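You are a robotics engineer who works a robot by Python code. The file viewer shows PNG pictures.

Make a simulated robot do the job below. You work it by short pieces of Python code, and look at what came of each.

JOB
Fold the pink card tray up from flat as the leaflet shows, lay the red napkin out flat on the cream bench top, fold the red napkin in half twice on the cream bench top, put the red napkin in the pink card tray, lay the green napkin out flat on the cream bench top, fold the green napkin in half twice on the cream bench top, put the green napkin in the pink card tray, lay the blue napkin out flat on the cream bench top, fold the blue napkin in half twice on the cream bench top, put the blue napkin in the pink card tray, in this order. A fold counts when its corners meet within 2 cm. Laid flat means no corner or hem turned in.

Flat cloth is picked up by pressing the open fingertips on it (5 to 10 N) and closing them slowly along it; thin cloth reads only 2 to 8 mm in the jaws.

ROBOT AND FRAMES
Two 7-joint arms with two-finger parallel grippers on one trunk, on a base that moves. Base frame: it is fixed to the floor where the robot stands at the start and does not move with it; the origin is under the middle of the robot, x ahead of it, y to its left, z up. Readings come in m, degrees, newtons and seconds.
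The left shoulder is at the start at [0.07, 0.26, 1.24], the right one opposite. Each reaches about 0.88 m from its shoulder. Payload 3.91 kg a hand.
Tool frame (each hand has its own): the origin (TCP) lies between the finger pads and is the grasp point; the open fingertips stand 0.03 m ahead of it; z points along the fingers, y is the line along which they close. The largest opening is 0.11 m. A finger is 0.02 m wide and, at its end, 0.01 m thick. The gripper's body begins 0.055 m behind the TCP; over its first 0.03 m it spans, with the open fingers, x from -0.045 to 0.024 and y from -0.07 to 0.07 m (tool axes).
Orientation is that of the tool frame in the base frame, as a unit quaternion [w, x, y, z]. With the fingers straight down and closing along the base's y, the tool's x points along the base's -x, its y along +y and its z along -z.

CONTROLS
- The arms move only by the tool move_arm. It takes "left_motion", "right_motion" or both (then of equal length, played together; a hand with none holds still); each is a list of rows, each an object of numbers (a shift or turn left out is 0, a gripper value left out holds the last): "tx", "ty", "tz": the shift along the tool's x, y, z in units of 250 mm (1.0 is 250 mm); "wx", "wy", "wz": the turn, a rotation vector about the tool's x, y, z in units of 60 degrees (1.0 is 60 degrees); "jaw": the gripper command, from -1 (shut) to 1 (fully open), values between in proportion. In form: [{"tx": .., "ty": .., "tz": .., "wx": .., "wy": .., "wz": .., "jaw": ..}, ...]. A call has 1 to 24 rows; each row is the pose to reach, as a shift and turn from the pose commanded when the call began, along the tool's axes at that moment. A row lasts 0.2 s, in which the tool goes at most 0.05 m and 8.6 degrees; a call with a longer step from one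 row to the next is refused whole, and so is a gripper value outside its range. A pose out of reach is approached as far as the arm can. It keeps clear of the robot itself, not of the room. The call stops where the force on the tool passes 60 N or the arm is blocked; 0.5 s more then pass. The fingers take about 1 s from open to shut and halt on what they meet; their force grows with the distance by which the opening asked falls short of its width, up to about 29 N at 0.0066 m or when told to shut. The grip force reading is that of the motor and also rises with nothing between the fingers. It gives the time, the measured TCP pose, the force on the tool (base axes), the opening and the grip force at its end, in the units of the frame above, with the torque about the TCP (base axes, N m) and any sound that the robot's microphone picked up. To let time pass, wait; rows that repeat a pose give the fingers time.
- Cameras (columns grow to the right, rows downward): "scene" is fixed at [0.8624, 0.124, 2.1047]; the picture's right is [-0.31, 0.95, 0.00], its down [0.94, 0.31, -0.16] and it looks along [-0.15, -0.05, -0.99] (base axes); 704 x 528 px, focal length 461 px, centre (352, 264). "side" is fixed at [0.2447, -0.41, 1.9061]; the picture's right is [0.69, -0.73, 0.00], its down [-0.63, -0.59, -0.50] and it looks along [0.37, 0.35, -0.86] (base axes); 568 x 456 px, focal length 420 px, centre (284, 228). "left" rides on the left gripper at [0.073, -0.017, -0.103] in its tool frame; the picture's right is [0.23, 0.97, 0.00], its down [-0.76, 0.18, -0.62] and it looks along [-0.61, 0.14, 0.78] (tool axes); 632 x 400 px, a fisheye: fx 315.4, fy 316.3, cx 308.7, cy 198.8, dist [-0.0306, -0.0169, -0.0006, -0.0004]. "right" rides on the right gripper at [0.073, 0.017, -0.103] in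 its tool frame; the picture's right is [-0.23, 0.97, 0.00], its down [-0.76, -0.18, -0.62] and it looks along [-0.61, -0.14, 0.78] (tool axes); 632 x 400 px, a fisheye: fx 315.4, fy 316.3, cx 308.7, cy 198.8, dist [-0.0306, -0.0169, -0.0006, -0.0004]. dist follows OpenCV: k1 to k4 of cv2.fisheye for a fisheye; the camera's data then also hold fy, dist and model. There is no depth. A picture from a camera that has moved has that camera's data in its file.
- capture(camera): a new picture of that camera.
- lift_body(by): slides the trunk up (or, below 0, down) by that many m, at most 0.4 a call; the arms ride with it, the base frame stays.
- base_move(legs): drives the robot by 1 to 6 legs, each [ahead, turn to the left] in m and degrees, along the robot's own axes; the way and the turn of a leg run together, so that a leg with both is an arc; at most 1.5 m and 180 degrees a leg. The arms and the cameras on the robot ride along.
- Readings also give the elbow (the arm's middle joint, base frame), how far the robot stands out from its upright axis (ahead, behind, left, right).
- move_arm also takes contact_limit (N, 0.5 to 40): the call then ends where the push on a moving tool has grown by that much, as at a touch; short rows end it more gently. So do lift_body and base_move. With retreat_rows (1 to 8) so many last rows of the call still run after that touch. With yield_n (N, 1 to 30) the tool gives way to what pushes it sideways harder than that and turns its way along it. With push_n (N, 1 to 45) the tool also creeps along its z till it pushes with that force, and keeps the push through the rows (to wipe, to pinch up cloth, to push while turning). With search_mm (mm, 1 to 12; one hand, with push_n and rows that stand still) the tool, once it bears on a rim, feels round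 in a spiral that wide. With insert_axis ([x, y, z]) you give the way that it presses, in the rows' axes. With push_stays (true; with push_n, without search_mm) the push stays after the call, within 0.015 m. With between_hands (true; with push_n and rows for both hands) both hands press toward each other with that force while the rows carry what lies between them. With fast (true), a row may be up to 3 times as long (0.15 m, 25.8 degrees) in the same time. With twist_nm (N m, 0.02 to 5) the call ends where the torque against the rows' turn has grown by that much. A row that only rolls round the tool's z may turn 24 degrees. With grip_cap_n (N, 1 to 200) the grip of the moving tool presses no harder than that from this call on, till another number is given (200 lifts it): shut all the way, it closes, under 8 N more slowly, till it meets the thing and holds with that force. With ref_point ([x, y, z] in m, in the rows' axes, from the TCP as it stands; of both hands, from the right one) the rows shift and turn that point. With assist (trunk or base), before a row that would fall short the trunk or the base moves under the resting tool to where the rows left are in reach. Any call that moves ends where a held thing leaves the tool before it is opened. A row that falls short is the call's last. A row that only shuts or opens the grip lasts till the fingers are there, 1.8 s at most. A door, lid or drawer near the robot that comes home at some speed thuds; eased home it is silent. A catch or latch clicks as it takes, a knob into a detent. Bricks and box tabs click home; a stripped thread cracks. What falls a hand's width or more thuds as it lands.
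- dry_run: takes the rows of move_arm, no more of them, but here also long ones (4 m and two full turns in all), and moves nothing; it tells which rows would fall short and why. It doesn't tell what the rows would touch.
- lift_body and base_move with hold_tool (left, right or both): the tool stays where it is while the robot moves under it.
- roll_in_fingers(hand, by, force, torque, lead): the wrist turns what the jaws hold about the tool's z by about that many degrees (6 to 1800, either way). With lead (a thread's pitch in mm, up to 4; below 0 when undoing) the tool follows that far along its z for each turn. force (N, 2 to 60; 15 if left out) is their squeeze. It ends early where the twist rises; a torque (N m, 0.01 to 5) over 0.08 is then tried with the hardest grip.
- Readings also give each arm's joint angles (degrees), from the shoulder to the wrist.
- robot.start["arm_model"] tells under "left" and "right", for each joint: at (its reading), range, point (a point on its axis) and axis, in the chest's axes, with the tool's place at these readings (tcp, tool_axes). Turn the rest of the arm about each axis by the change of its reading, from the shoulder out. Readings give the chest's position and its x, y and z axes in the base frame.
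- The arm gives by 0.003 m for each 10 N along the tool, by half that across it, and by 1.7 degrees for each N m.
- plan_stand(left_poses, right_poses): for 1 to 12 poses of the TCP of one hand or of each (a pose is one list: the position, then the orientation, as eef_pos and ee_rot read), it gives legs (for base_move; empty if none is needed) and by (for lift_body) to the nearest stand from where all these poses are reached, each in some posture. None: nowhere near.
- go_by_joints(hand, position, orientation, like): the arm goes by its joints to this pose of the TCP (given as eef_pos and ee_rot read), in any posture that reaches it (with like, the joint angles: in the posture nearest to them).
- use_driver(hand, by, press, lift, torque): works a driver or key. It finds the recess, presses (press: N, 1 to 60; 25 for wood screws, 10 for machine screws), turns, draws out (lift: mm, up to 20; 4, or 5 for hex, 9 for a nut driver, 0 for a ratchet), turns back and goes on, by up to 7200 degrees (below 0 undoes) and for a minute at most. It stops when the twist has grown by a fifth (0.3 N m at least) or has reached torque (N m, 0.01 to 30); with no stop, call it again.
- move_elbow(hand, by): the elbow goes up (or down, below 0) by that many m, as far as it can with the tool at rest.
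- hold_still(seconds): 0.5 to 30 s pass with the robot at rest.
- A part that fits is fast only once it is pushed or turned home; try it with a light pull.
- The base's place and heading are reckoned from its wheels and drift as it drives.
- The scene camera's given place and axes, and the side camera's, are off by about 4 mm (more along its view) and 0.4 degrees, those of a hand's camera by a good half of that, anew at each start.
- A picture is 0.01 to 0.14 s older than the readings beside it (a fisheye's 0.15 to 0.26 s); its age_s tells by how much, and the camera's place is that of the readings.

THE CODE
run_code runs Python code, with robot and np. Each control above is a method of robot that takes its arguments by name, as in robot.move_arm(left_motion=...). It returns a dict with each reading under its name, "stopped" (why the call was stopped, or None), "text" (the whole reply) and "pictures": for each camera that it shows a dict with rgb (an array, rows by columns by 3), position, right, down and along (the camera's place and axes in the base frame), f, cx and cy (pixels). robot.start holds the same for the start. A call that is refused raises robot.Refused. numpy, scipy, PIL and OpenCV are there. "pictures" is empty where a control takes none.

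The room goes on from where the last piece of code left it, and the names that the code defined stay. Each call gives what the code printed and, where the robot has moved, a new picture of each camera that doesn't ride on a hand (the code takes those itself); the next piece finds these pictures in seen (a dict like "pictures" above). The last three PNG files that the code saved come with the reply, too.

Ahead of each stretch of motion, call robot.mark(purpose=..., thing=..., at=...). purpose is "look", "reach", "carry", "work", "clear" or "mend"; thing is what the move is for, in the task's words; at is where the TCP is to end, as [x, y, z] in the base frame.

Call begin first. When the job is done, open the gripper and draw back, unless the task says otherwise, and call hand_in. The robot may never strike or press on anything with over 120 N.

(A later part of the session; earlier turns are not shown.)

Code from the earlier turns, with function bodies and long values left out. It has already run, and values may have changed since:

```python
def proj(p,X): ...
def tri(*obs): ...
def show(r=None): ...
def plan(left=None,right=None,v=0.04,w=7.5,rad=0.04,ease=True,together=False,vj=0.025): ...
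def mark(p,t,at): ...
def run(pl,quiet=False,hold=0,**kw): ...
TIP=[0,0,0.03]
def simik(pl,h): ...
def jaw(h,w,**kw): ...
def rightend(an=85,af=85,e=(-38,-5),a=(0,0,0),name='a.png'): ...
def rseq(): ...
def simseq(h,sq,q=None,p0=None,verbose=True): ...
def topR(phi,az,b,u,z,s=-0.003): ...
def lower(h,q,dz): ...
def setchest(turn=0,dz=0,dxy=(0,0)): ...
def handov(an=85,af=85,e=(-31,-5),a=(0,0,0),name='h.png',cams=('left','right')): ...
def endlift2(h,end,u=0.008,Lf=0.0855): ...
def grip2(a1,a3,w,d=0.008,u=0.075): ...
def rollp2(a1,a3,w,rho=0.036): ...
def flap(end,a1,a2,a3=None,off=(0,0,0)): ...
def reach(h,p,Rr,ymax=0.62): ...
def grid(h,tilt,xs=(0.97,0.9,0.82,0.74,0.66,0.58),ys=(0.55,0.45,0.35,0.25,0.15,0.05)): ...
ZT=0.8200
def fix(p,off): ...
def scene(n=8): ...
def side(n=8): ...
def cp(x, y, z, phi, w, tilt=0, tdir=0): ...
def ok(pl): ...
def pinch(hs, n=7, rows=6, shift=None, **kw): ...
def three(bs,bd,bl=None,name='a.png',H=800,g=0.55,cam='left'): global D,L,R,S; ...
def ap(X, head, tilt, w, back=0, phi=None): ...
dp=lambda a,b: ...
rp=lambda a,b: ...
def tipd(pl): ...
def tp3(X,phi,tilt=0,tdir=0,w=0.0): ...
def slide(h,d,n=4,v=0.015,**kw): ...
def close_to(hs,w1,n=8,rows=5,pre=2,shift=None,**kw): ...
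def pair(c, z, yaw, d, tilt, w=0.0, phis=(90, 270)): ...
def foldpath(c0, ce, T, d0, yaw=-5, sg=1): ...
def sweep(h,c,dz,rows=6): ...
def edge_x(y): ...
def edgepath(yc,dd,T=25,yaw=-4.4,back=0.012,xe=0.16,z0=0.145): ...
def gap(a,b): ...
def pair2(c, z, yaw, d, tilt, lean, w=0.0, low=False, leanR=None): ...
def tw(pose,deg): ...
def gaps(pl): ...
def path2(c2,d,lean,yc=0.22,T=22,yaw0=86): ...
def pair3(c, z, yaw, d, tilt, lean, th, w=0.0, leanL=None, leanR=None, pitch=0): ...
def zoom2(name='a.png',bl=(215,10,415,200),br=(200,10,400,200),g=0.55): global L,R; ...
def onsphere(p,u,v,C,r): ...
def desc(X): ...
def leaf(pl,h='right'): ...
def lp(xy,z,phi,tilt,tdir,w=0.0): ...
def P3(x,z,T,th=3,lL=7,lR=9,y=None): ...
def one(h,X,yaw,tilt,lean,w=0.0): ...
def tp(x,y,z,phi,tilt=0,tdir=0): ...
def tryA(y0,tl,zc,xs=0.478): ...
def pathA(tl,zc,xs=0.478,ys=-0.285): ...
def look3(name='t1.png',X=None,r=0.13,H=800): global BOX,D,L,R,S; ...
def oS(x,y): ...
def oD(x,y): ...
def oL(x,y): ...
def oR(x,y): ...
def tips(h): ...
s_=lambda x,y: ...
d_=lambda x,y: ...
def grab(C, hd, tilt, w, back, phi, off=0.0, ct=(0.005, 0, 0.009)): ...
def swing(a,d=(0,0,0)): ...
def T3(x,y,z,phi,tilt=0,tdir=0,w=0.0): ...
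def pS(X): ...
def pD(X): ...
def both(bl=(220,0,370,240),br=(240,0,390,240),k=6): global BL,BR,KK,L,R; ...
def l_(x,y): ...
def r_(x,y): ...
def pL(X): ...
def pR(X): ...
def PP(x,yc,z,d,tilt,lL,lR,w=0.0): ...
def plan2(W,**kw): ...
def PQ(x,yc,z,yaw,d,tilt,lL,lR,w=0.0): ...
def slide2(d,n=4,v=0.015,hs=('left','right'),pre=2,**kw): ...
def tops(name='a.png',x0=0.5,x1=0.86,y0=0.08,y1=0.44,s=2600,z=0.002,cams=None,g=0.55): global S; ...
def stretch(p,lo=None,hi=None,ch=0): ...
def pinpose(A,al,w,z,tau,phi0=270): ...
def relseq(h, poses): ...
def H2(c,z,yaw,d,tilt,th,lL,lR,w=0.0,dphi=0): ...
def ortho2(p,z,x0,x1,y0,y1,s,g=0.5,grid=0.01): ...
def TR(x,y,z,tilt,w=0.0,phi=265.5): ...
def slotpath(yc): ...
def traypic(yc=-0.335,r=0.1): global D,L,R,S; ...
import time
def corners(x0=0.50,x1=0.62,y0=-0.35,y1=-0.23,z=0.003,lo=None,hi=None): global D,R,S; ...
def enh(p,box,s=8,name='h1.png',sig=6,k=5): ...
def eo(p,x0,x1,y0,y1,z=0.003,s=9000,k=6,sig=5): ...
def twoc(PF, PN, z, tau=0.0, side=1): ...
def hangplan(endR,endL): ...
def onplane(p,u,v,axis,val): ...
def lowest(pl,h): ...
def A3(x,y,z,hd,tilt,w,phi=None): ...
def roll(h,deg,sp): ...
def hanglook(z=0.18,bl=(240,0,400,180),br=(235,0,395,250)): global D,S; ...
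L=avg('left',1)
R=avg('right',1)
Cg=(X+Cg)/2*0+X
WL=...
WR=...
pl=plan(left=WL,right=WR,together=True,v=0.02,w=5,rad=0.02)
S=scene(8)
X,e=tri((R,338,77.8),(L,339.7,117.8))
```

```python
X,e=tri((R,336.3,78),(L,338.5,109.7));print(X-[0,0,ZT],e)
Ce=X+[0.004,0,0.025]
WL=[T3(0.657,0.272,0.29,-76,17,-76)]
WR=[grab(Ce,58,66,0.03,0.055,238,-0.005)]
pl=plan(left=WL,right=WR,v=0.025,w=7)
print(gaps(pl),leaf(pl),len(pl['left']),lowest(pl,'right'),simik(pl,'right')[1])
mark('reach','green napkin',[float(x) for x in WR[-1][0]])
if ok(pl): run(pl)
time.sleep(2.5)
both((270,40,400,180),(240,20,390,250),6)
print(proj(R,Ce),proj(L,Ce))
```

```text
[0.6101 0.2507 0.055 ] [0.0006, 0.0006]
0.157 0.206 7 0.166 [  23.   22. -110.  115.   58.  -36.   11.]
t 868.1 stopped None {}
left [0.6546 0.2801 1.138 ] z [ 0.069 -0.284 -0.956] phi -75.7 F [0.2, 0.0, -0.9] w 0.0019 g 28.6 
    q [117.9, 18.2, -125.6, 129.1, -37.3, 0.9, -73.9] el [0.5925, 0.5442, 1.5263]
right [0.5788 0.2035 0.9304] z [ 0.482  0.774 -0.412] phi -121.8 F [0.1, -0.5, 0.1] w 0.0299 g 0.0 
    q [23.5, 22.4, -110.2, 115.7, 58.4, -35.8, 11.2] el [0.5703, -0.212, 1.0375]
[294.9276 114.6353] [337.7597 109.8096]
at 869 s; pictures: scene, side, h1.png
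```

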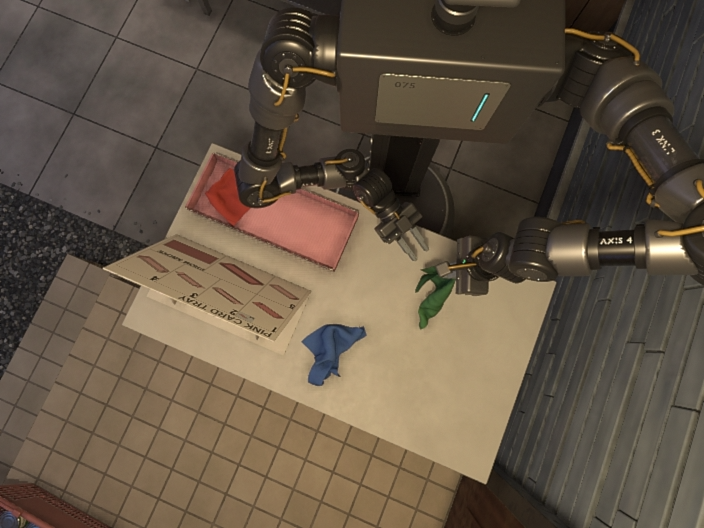

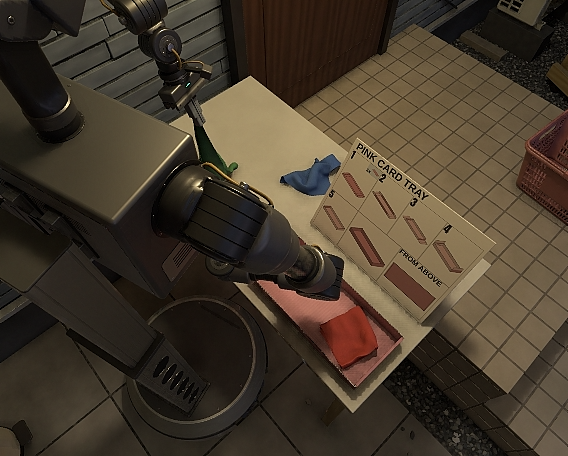

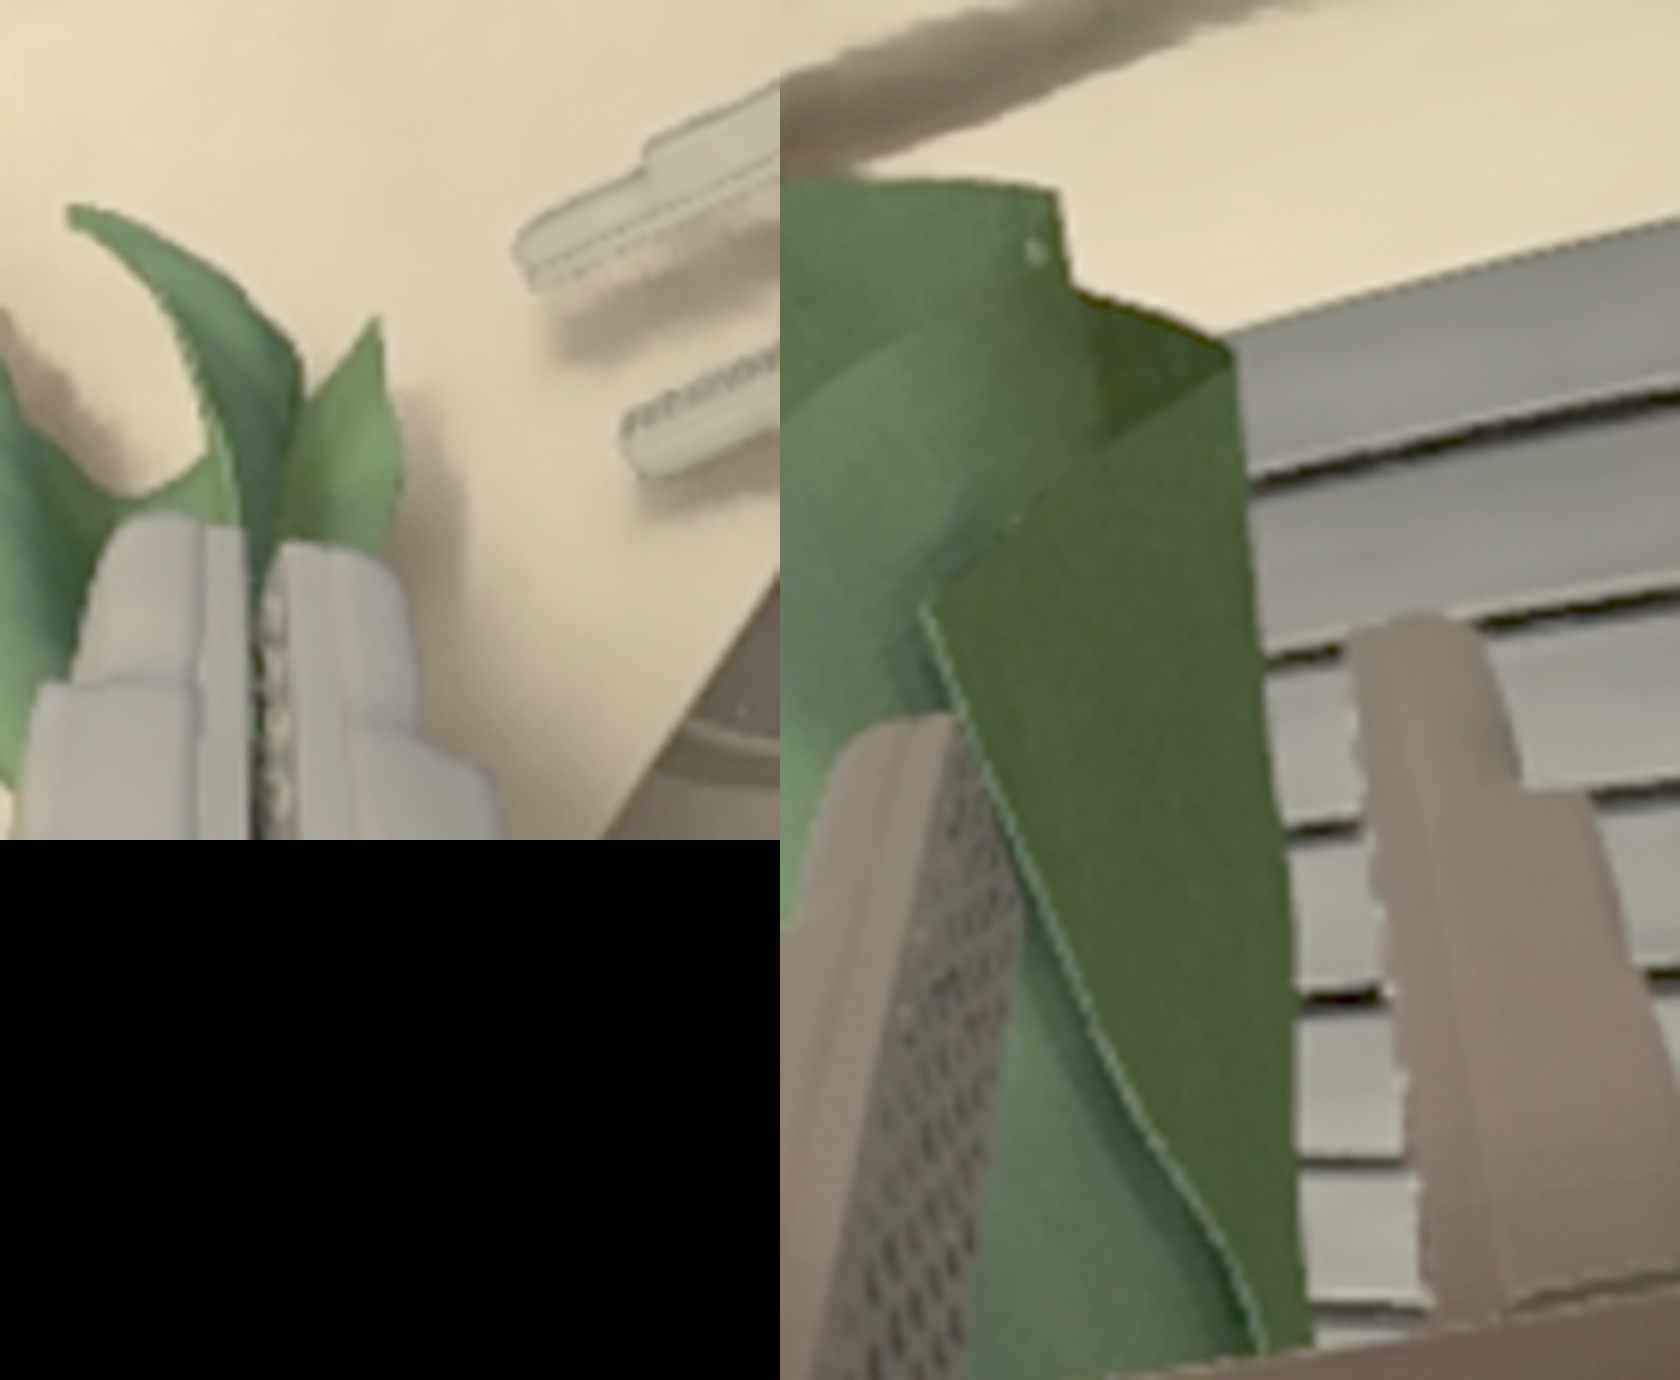

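```python
X,e=tri((R,263.7,120.5),(L,333,92.8));print(X-[0,0,ZT],e)
Ce=X+[-0.018,0.004,-0.014]
WL=[T3(0.643,0.272,0.279,-76,17,-76)]
WR=[grab(Ce,72,64,0.03,0.055,252,-0.005)]
pl=plan(left=WL,right=WR,v=0.015,w=5)
mark('reach','green napkin',[float(x) for x in WR[-1][0]])
if ok(pl): run(pl)
time.sleep(2.5)
both((270,40,400,180),(240,20,390,250),6)
print(proj(R,Ce),proj(L,Ce))
```

```text
[0.6273 0.2365 0.0793] [0.001, 0.001]
t 870.1 stopped None {}
left [0.6403 0.2813 1.1276] z [ 0.069 -0.284 -0.956] phi -75.7 F [0.0, -0.3, -0.2] w 0.0019 g 29.2 
    q [116.5, 18.1, -125.9, 131.7, -37.4, -2.5, -72.9] el [0.5987, 0.5473, 1.5184]
right [0.5851 0.1879 0.9163] z [ 0.272  0.855 -0.441] phi -107.6 F [0.1, 0.7, -0.5] w 0.0299 g 0.1 
    q [35.0, 29.6, -115.0, 115.6, 38.1, -30.6, 28.0] el [0.6326, -0.2419, 1.0821]
[293.4363 114.0774] [333.9837  97.2734]
at 871 s; pictures: scene, side, h1.png
```

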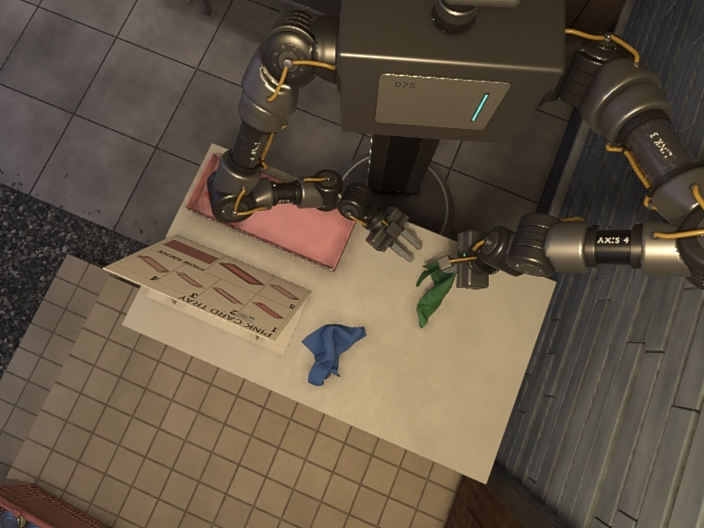

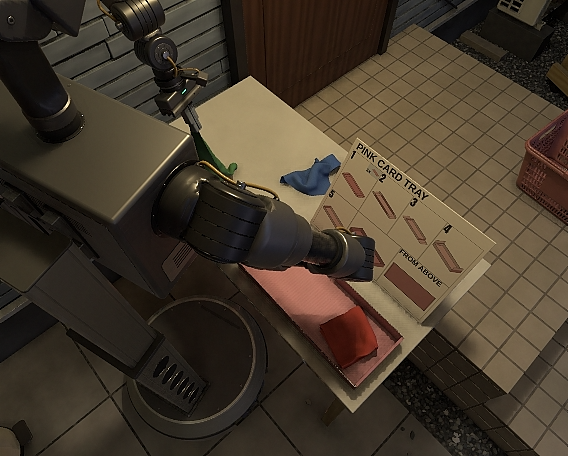

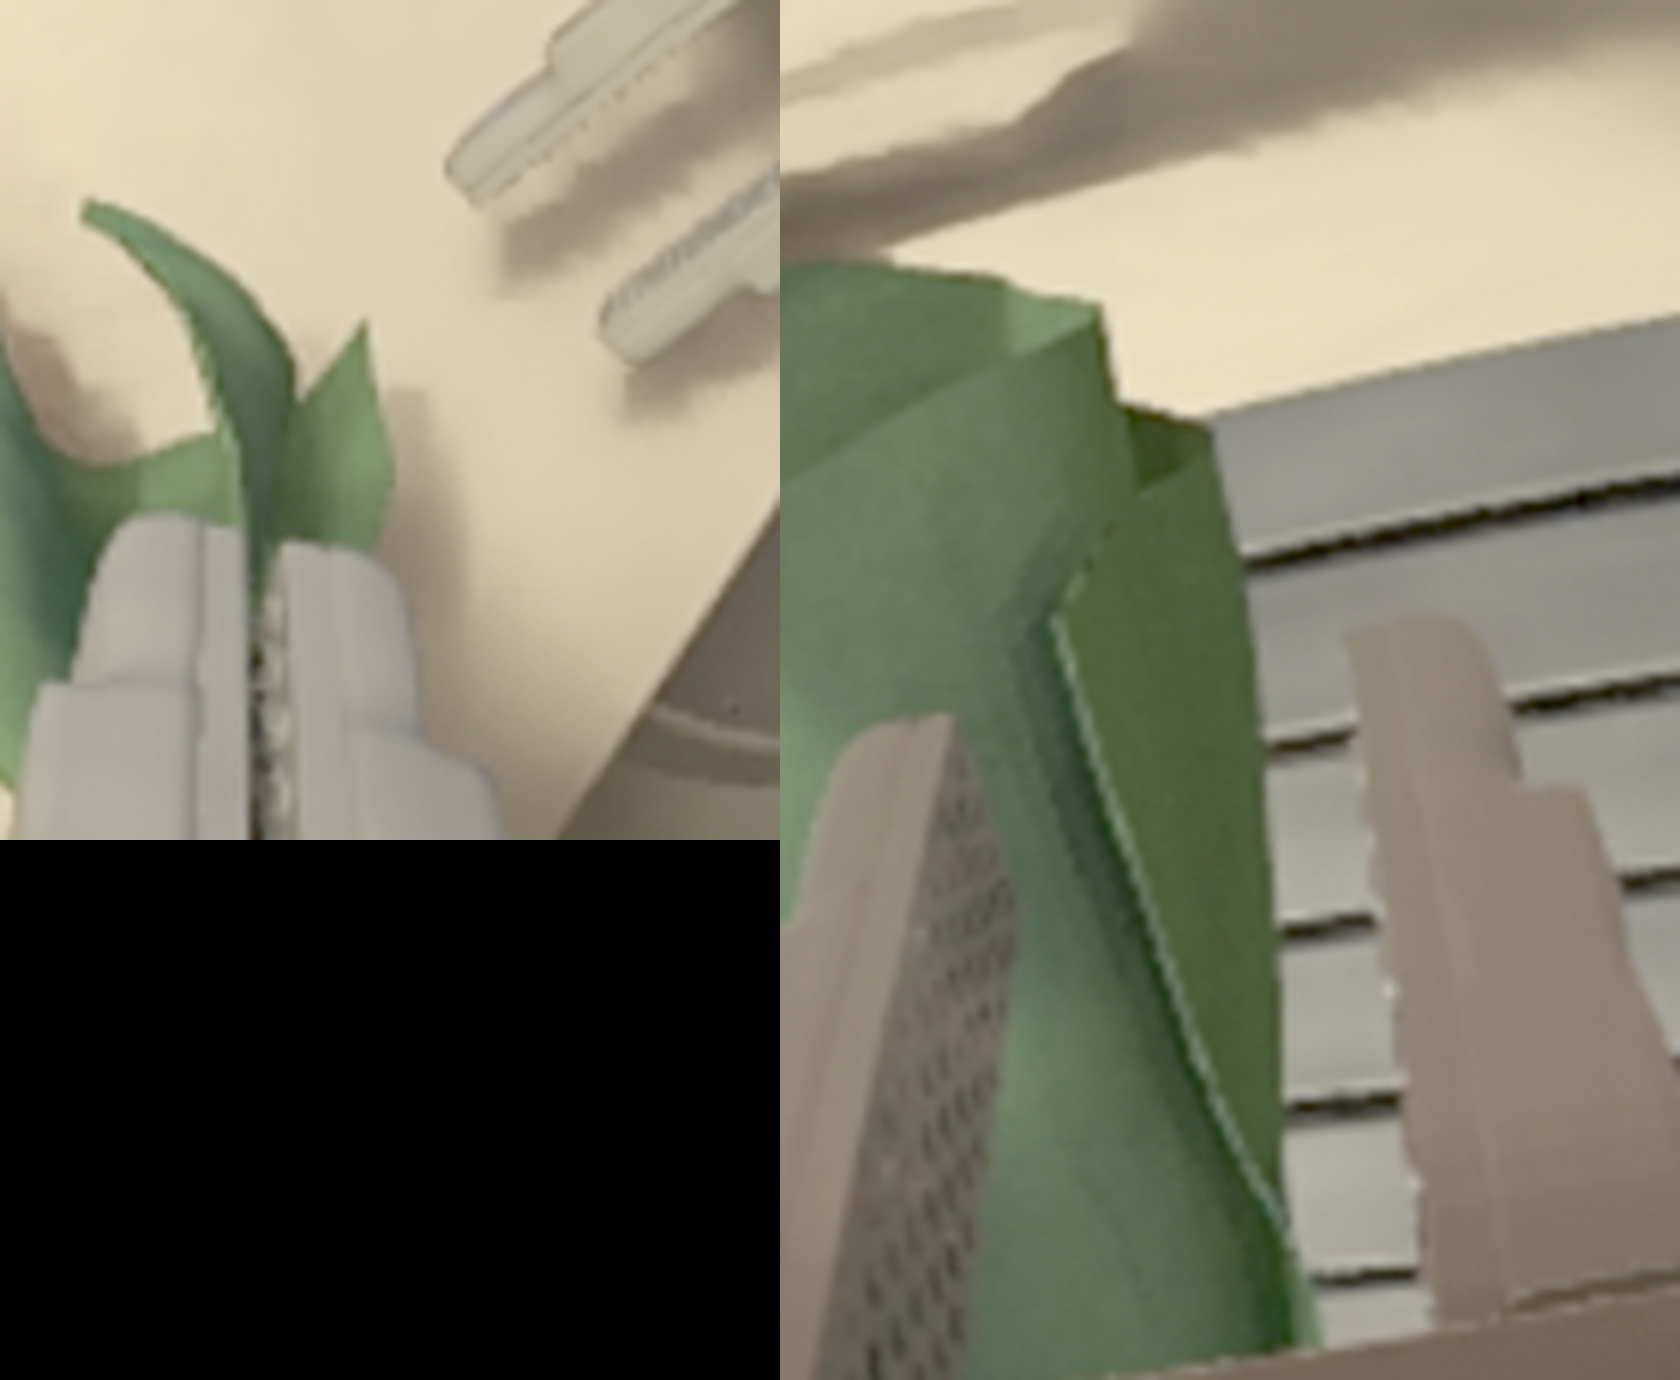

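```python
X,e=tri((R,285.3,122),(L,331,93));print(X-[0,0,ZT],e)
Ce=X+[-0.011,0.003,-0.012]
WL=[T3(0.637,0.272,0.268,-76,17,-76)]
WR=[grab(Ce,75,62,0.03,0.042,255,-0.008)]
pl=plan(left=WL,right=WR,v=0.012,w=5)
mark('reach','green napkin',[float(x) for x in WR[-1][0]])
if ok(pl): run(pl)
time.sleep(2.5)
both((270,40,400,180),(240,20,390,250),6)
print(proj(R,Ce),proj(L,Ce),R['position'][2]-ZT)
```

```text
[0.6148 0.2379 0.0688] [0.0005, 0.0005]
t 871.9 stopped None {}
left [0.6358 0.2795 1.1157] z [ 0.072 -0.284 -0.956] phi -75.7 F [0.2, 0.4, -0.1] w 0.0019 g 29.1 
    q [115.0, 17.9, -126.4, 132.4, -37.4, -4.8, -72.9] el [0.602, 0.543, 1.5087]
right [0.5827 0.1982 0.9044] z [ 0.231  0.852 -0.47 ] phi -105.2 F [0.8, 0.0, -0.5] w 0.0299 g 0.0 
    q [37.6, 27.5, -116.3, 113.0, 33.9, -31.3, 32.3] el [0.645, -0.2286, 1.0878]
[288.4983 124.4991] [333.2874  97.8726] 0.07000000000000006
at 872 s; pictures: scene, side, h1.png
```

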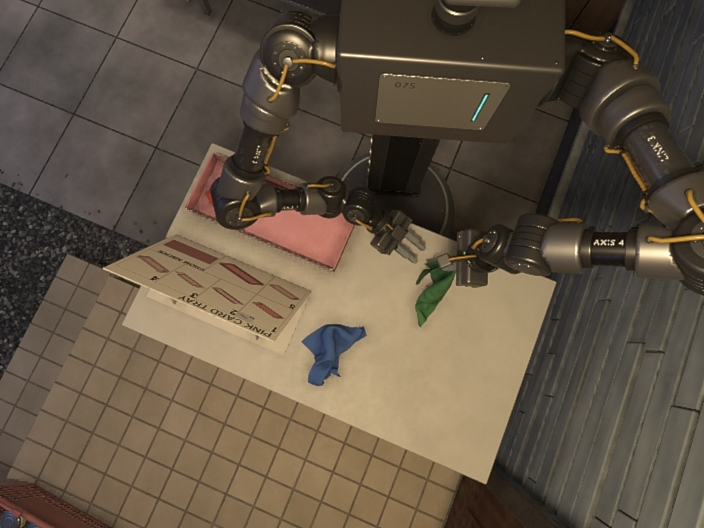

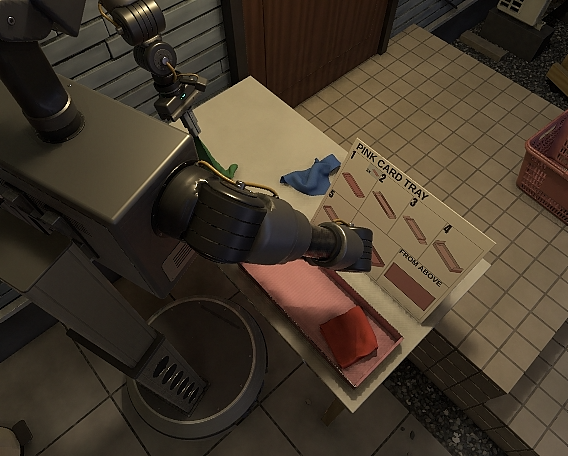

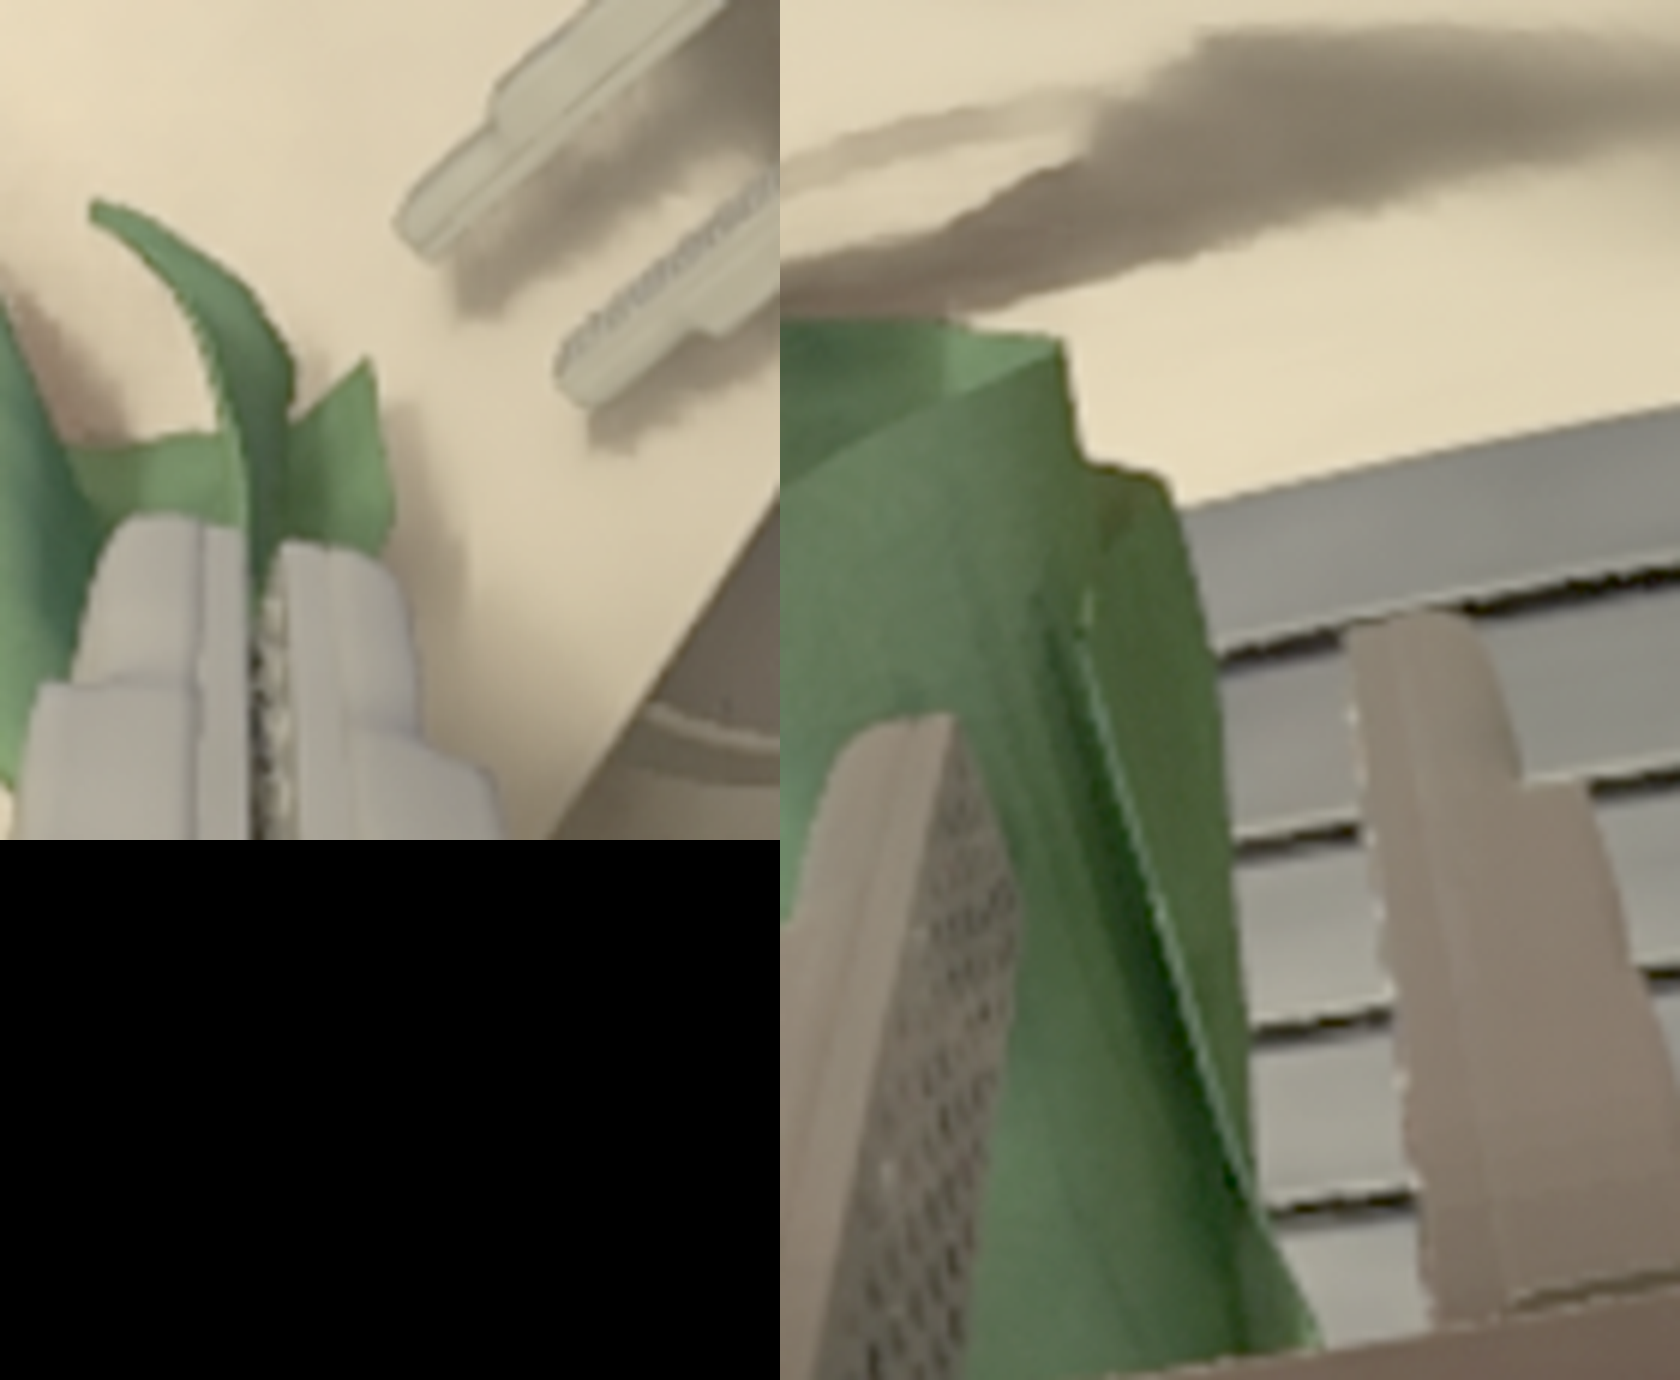

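```python
X,e=tri((R,290,127.5),(L,331.7,99.5));print(X-[0,0,ZT],e)
Cg=X
WR=[grab(Cg,78,62,0.03,0.024,258,-0.0095),grab(Cg,79,62,0.03,0.0,259,-0.0105)]
pl=plan(right=WR,v=0.02,rad=0.005)
mark('reach','green napkin',[float(x) for x in WR[-1][0]])
if ok(pl): run(pl)
both((270,40,400,180),(240,60,390,250),6)
print(proj(R,Cg),proj(L,Cg),R['position'][2]-ZT)
```

```text
[0.6047 0.2436 0.0584] [0.0002, 0.0002]
t 873.7 stopped None {}
left [0.636  0.2788 1.1169] z [ 0.069 -0.284 -0.956] phi -75.7 F [0.2, 0.7, 0.3] w 0.0019 g 29.0 
    q [115.0, 17.8, -126.3, 132.4, -37.4, -4.7, -72.9] el [0.602, 0.543, 1.5087]
right [0.5917 0.237  0.8861] z [ 0.166  0.869 -0.467] phi -100.8 F [0.8, -0.3, -0.2] w 0.0299 g 0.2 
    q [40.1, 22.6, -115.2, 105.1, 26.3, -27.4, 39.2] el [0.6565, -0.1951, 1.0873]
[277.4677 169.2604] [331.9343 100.0137] 0.05020000000000002
at 874 s; pictures: scene, side, h1.png
```

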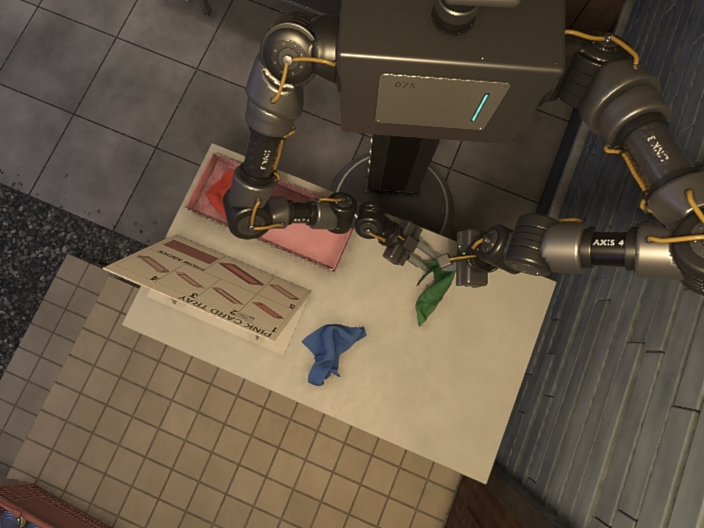

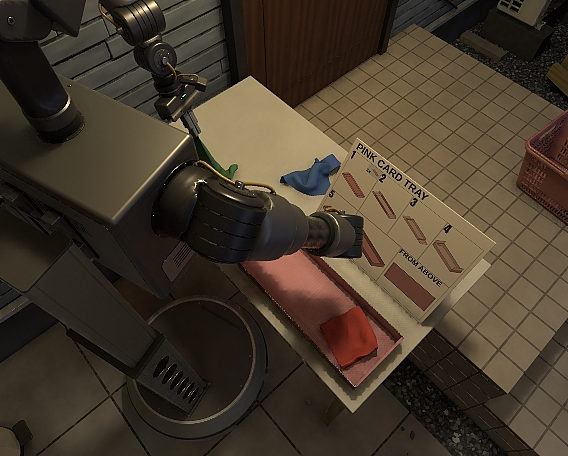

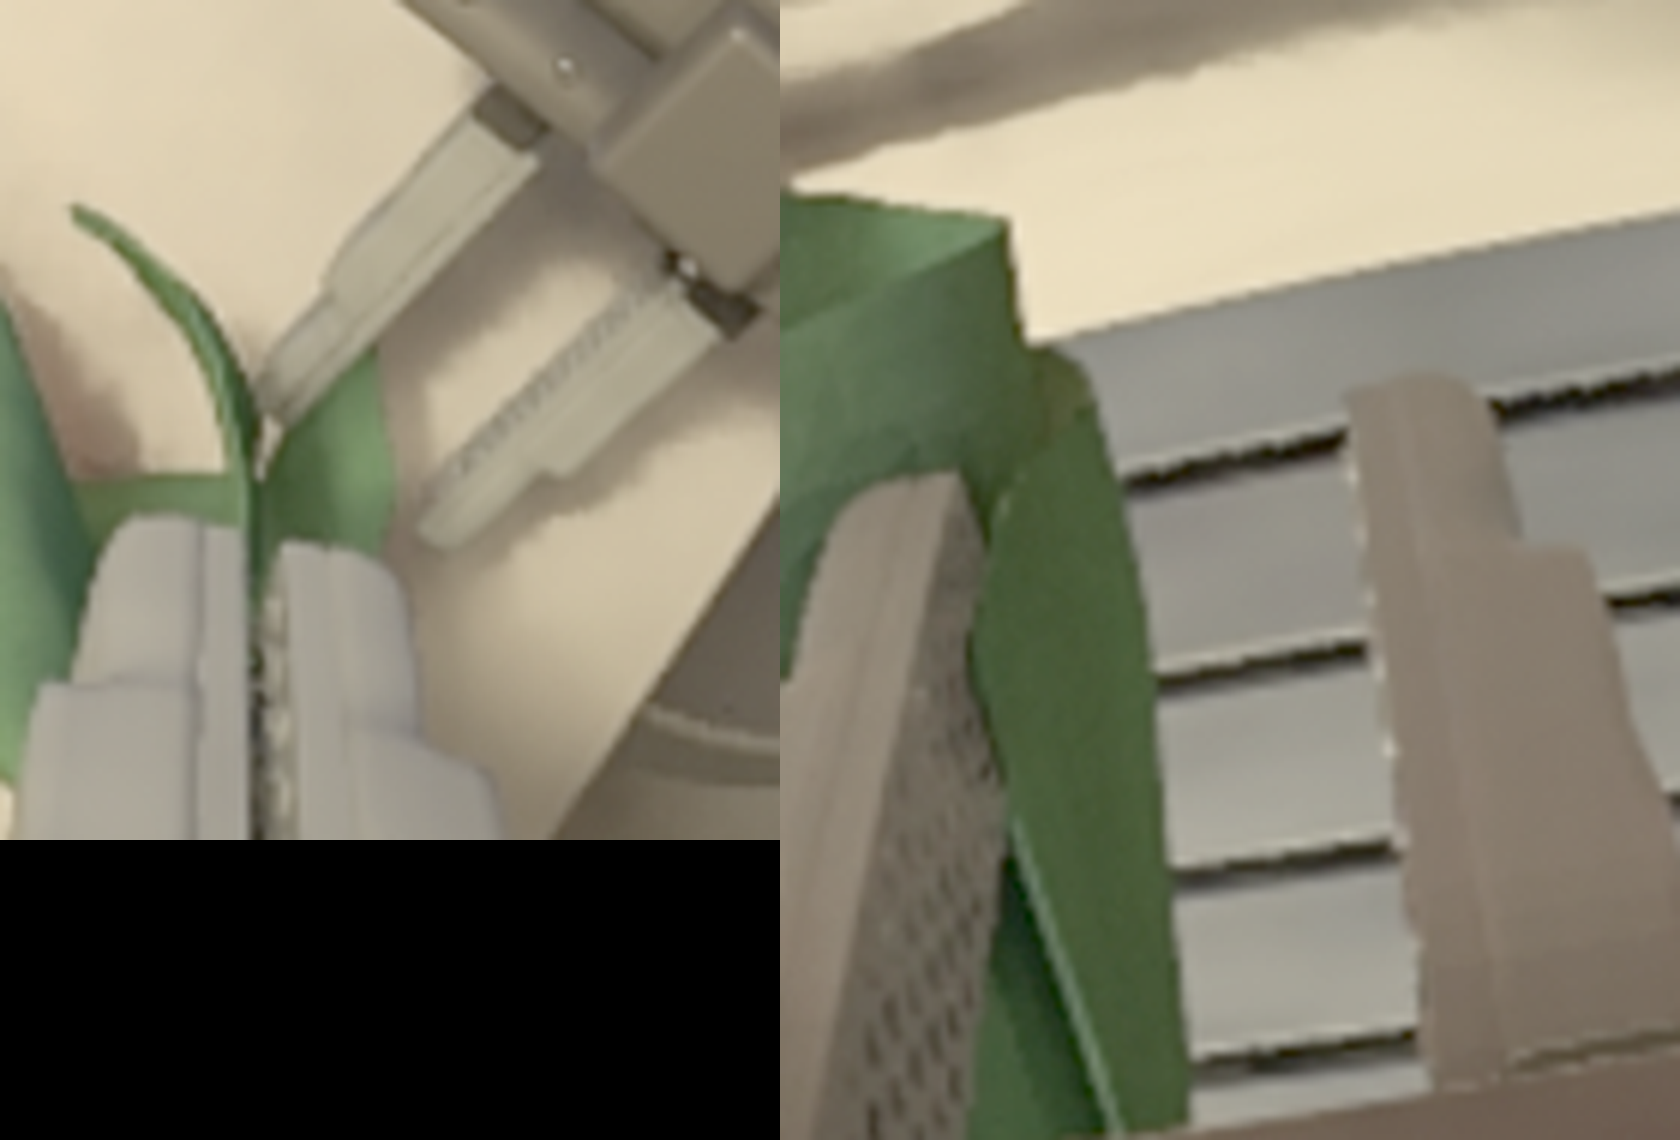

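```python
jaw('right',0);show()
both((270,40,400,180),(240,60,390,250),6)
print(np.linalg.norm(tips('left')-tips('right')))
```

```text
t 874.7 stopped None {}
left [0.6359 0.2789 1.1169] z [ 0.069 -0.284 -0.956] phi -75.7 F [0.9, -0.1, 0.0] w 0.0019 g 28.9 
    q [115.0, 17.9, -126.3, 132.4, -37.4, -4.7, -72.9] el [0.602, 0.543, 1.5087]
right [0.5921 0.2375 0.8858] z [ 0.167  0.868 -0.468] phi -100.7 F [-0.1, -0.7, -0.8] w 0.0021 g 29.0 
    q [40.2, 22.6, -115.1, 105.0, 26.2, -27.4, 39.4] el [0.6585, -0.1945, 1.0843]
0.22038093048657
at 876 s; pictures: scene, side, h1.png
```

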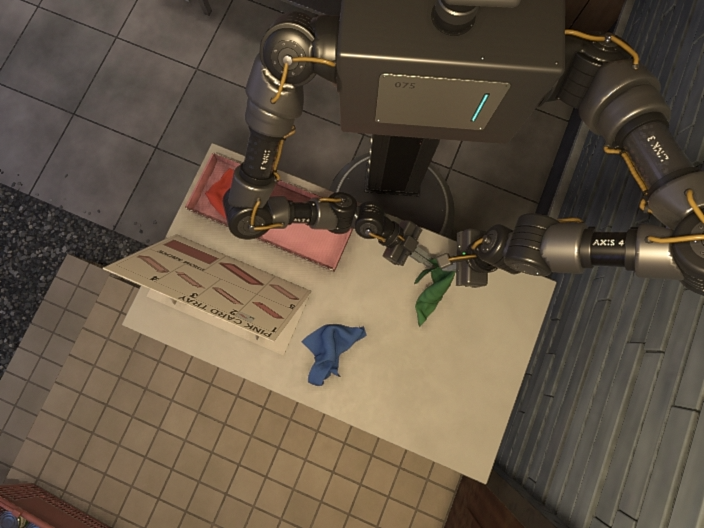

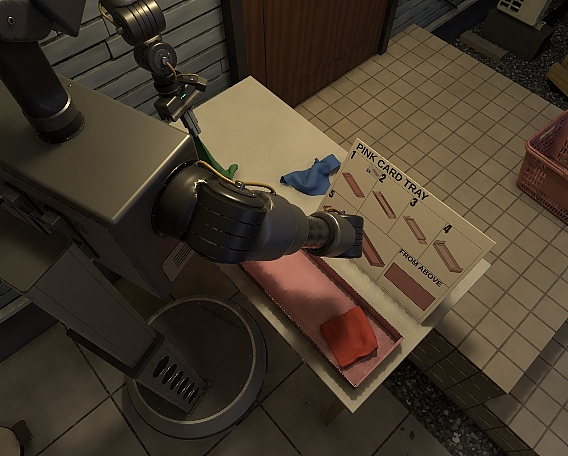

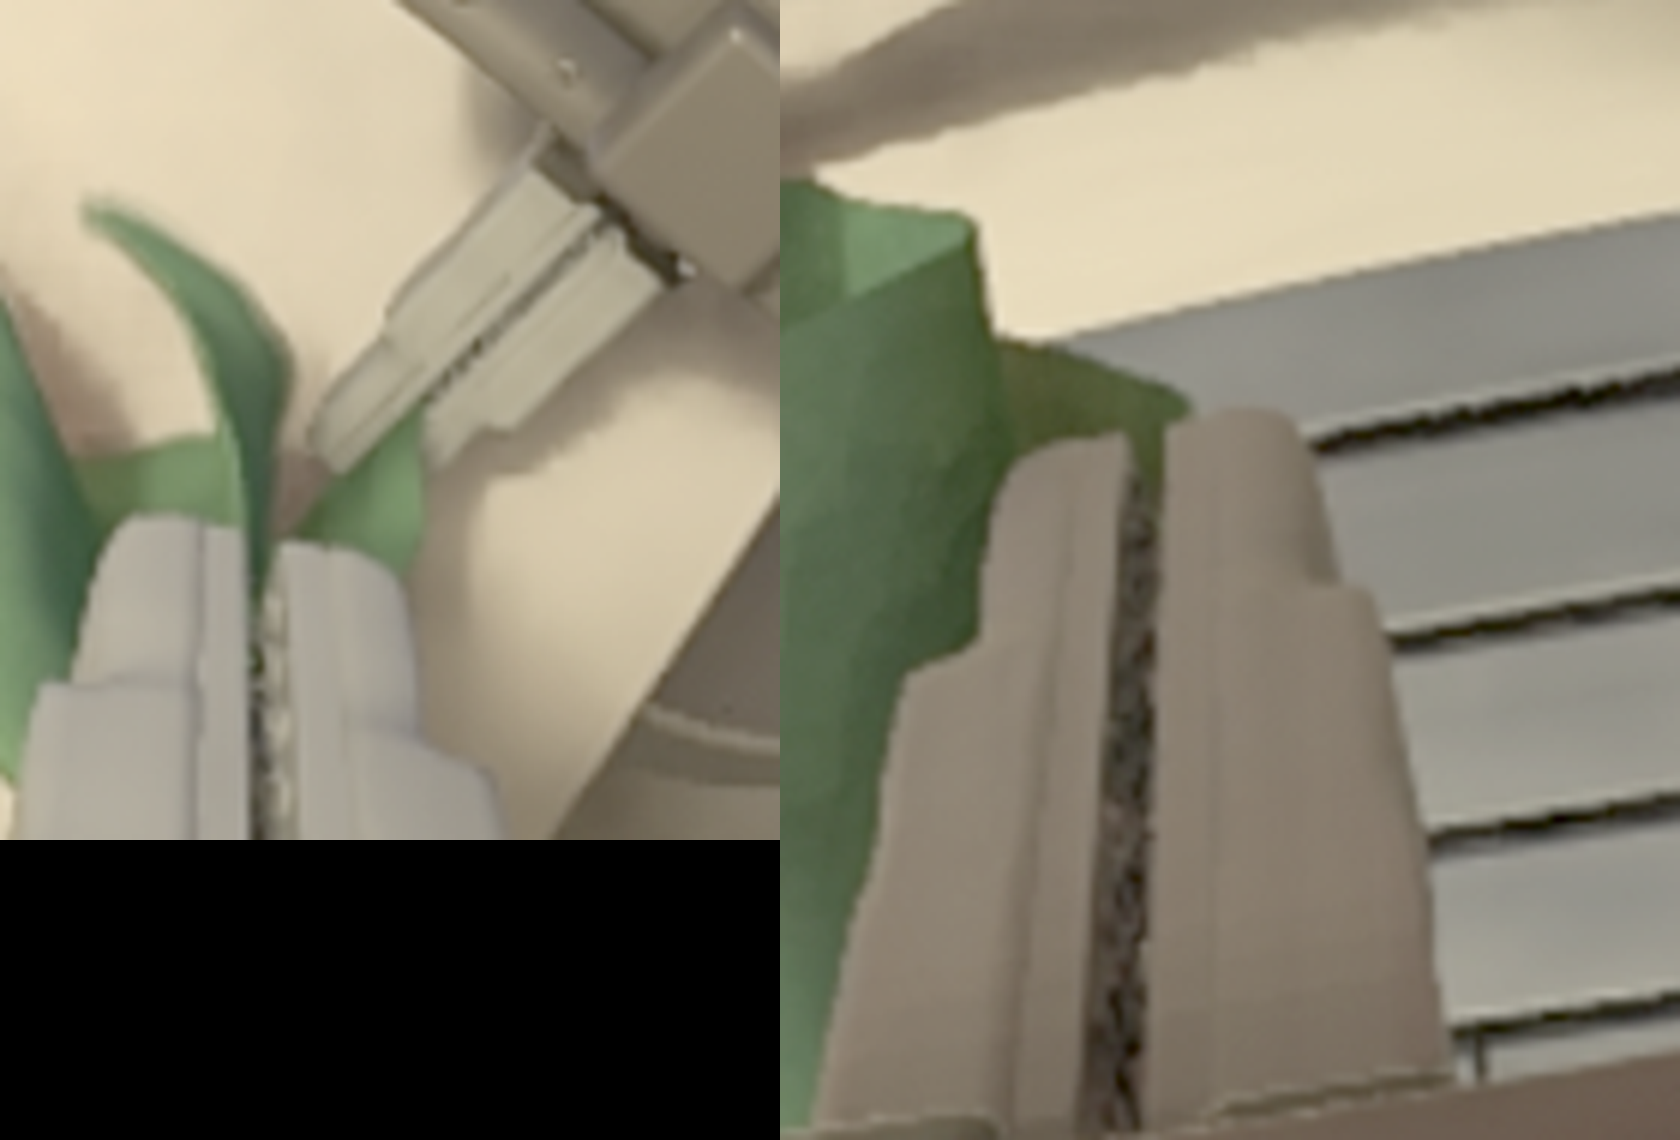

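```python
fin=pair2((0.635,0.25),0.295,-4.4,0.218,-6,-10,leanR=-4)
WL=[T3(0.655,0.283,0.275,-42,15,-42),T3(0.67,0.312,0.285,2,13,2),T3(0.66,0.342,0.292,46,11,55),fin[0]]
WR=[A3(0.615,0.228,0.098,80,55,0,260),A3(0.63,0.178,0.165,82,41,0,262),A3(0.632,0.15,0.238,86,20,0,264),fin[1]]
pl=plan(left=WL,right=WR,together=True,v=0.035,w=8)
def dist(pl): return np.round([np.linalg.norm((a[0]+a[1].apply(TIP))-(b[0]+b[1].apply(TIP))) for a,b in zip(pl['left'],pl['right'])],3)
print(dist(pl),simik(pl,'left'),gaps(pl),leaf(pl),len(pl['left']))
mark('work','green napkin',[float(x) for x in fin[1][0]])
if ok(pl) and gaps(pl)>0.02:
    run(pl)
    time.sleep(1.5);look3('t1.png',np.array([0.635,0.25,ZT+0.18]),0.2)
```

```text
[0.214 0.207 0.2   0.193 0.188 0.184 0.181 0.18  0.18  0.181 0.182 0.185 0.188 0.191 0.194 0.198 0.202 0.206 0.21  0.214 0.216 0.218] (array([0.54, 0.54, 0.53, 0.52, 0.51, 0.51, 0.5 , 0.49, 0.48, 0.48, 0.47, 0.46, 0.46, 0.46, 0.45, 0.45, 0.45, 0.46, 0.46, 0.46, 0.47, 0.47]), array([ 124.,    6., -131.,  124.,  -52.,   17.,   89.])) 0.064 0.186 22
t 880.6 stopped None {}
left [0.6444 0.3523 1.1425] z [-0.09   0.177 -0.98 ] phi 84.6 F [-0.2, 0.2, 0.1] w 0.0019 g 29.0 
    q [122.3, 7.9, -127.8, 124.2, -56.5, 16.3, 88.7] el [0.6034, 0.4785, 1.5574]
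right [0.6273 0.1418 1.1447] z [-0.111 -0.063 -0.992] phi -93.6 F [0.1, 0.8, -0.2] w 0.0021 g 28.7 
    q [120.8, -0.5, -118.5, 125.8, -47.7, 16.8, 139.7] el [0.728, -0.0245, 1.5523]
at 882 s; pictures: scene, side, t1.png, h1.png
```

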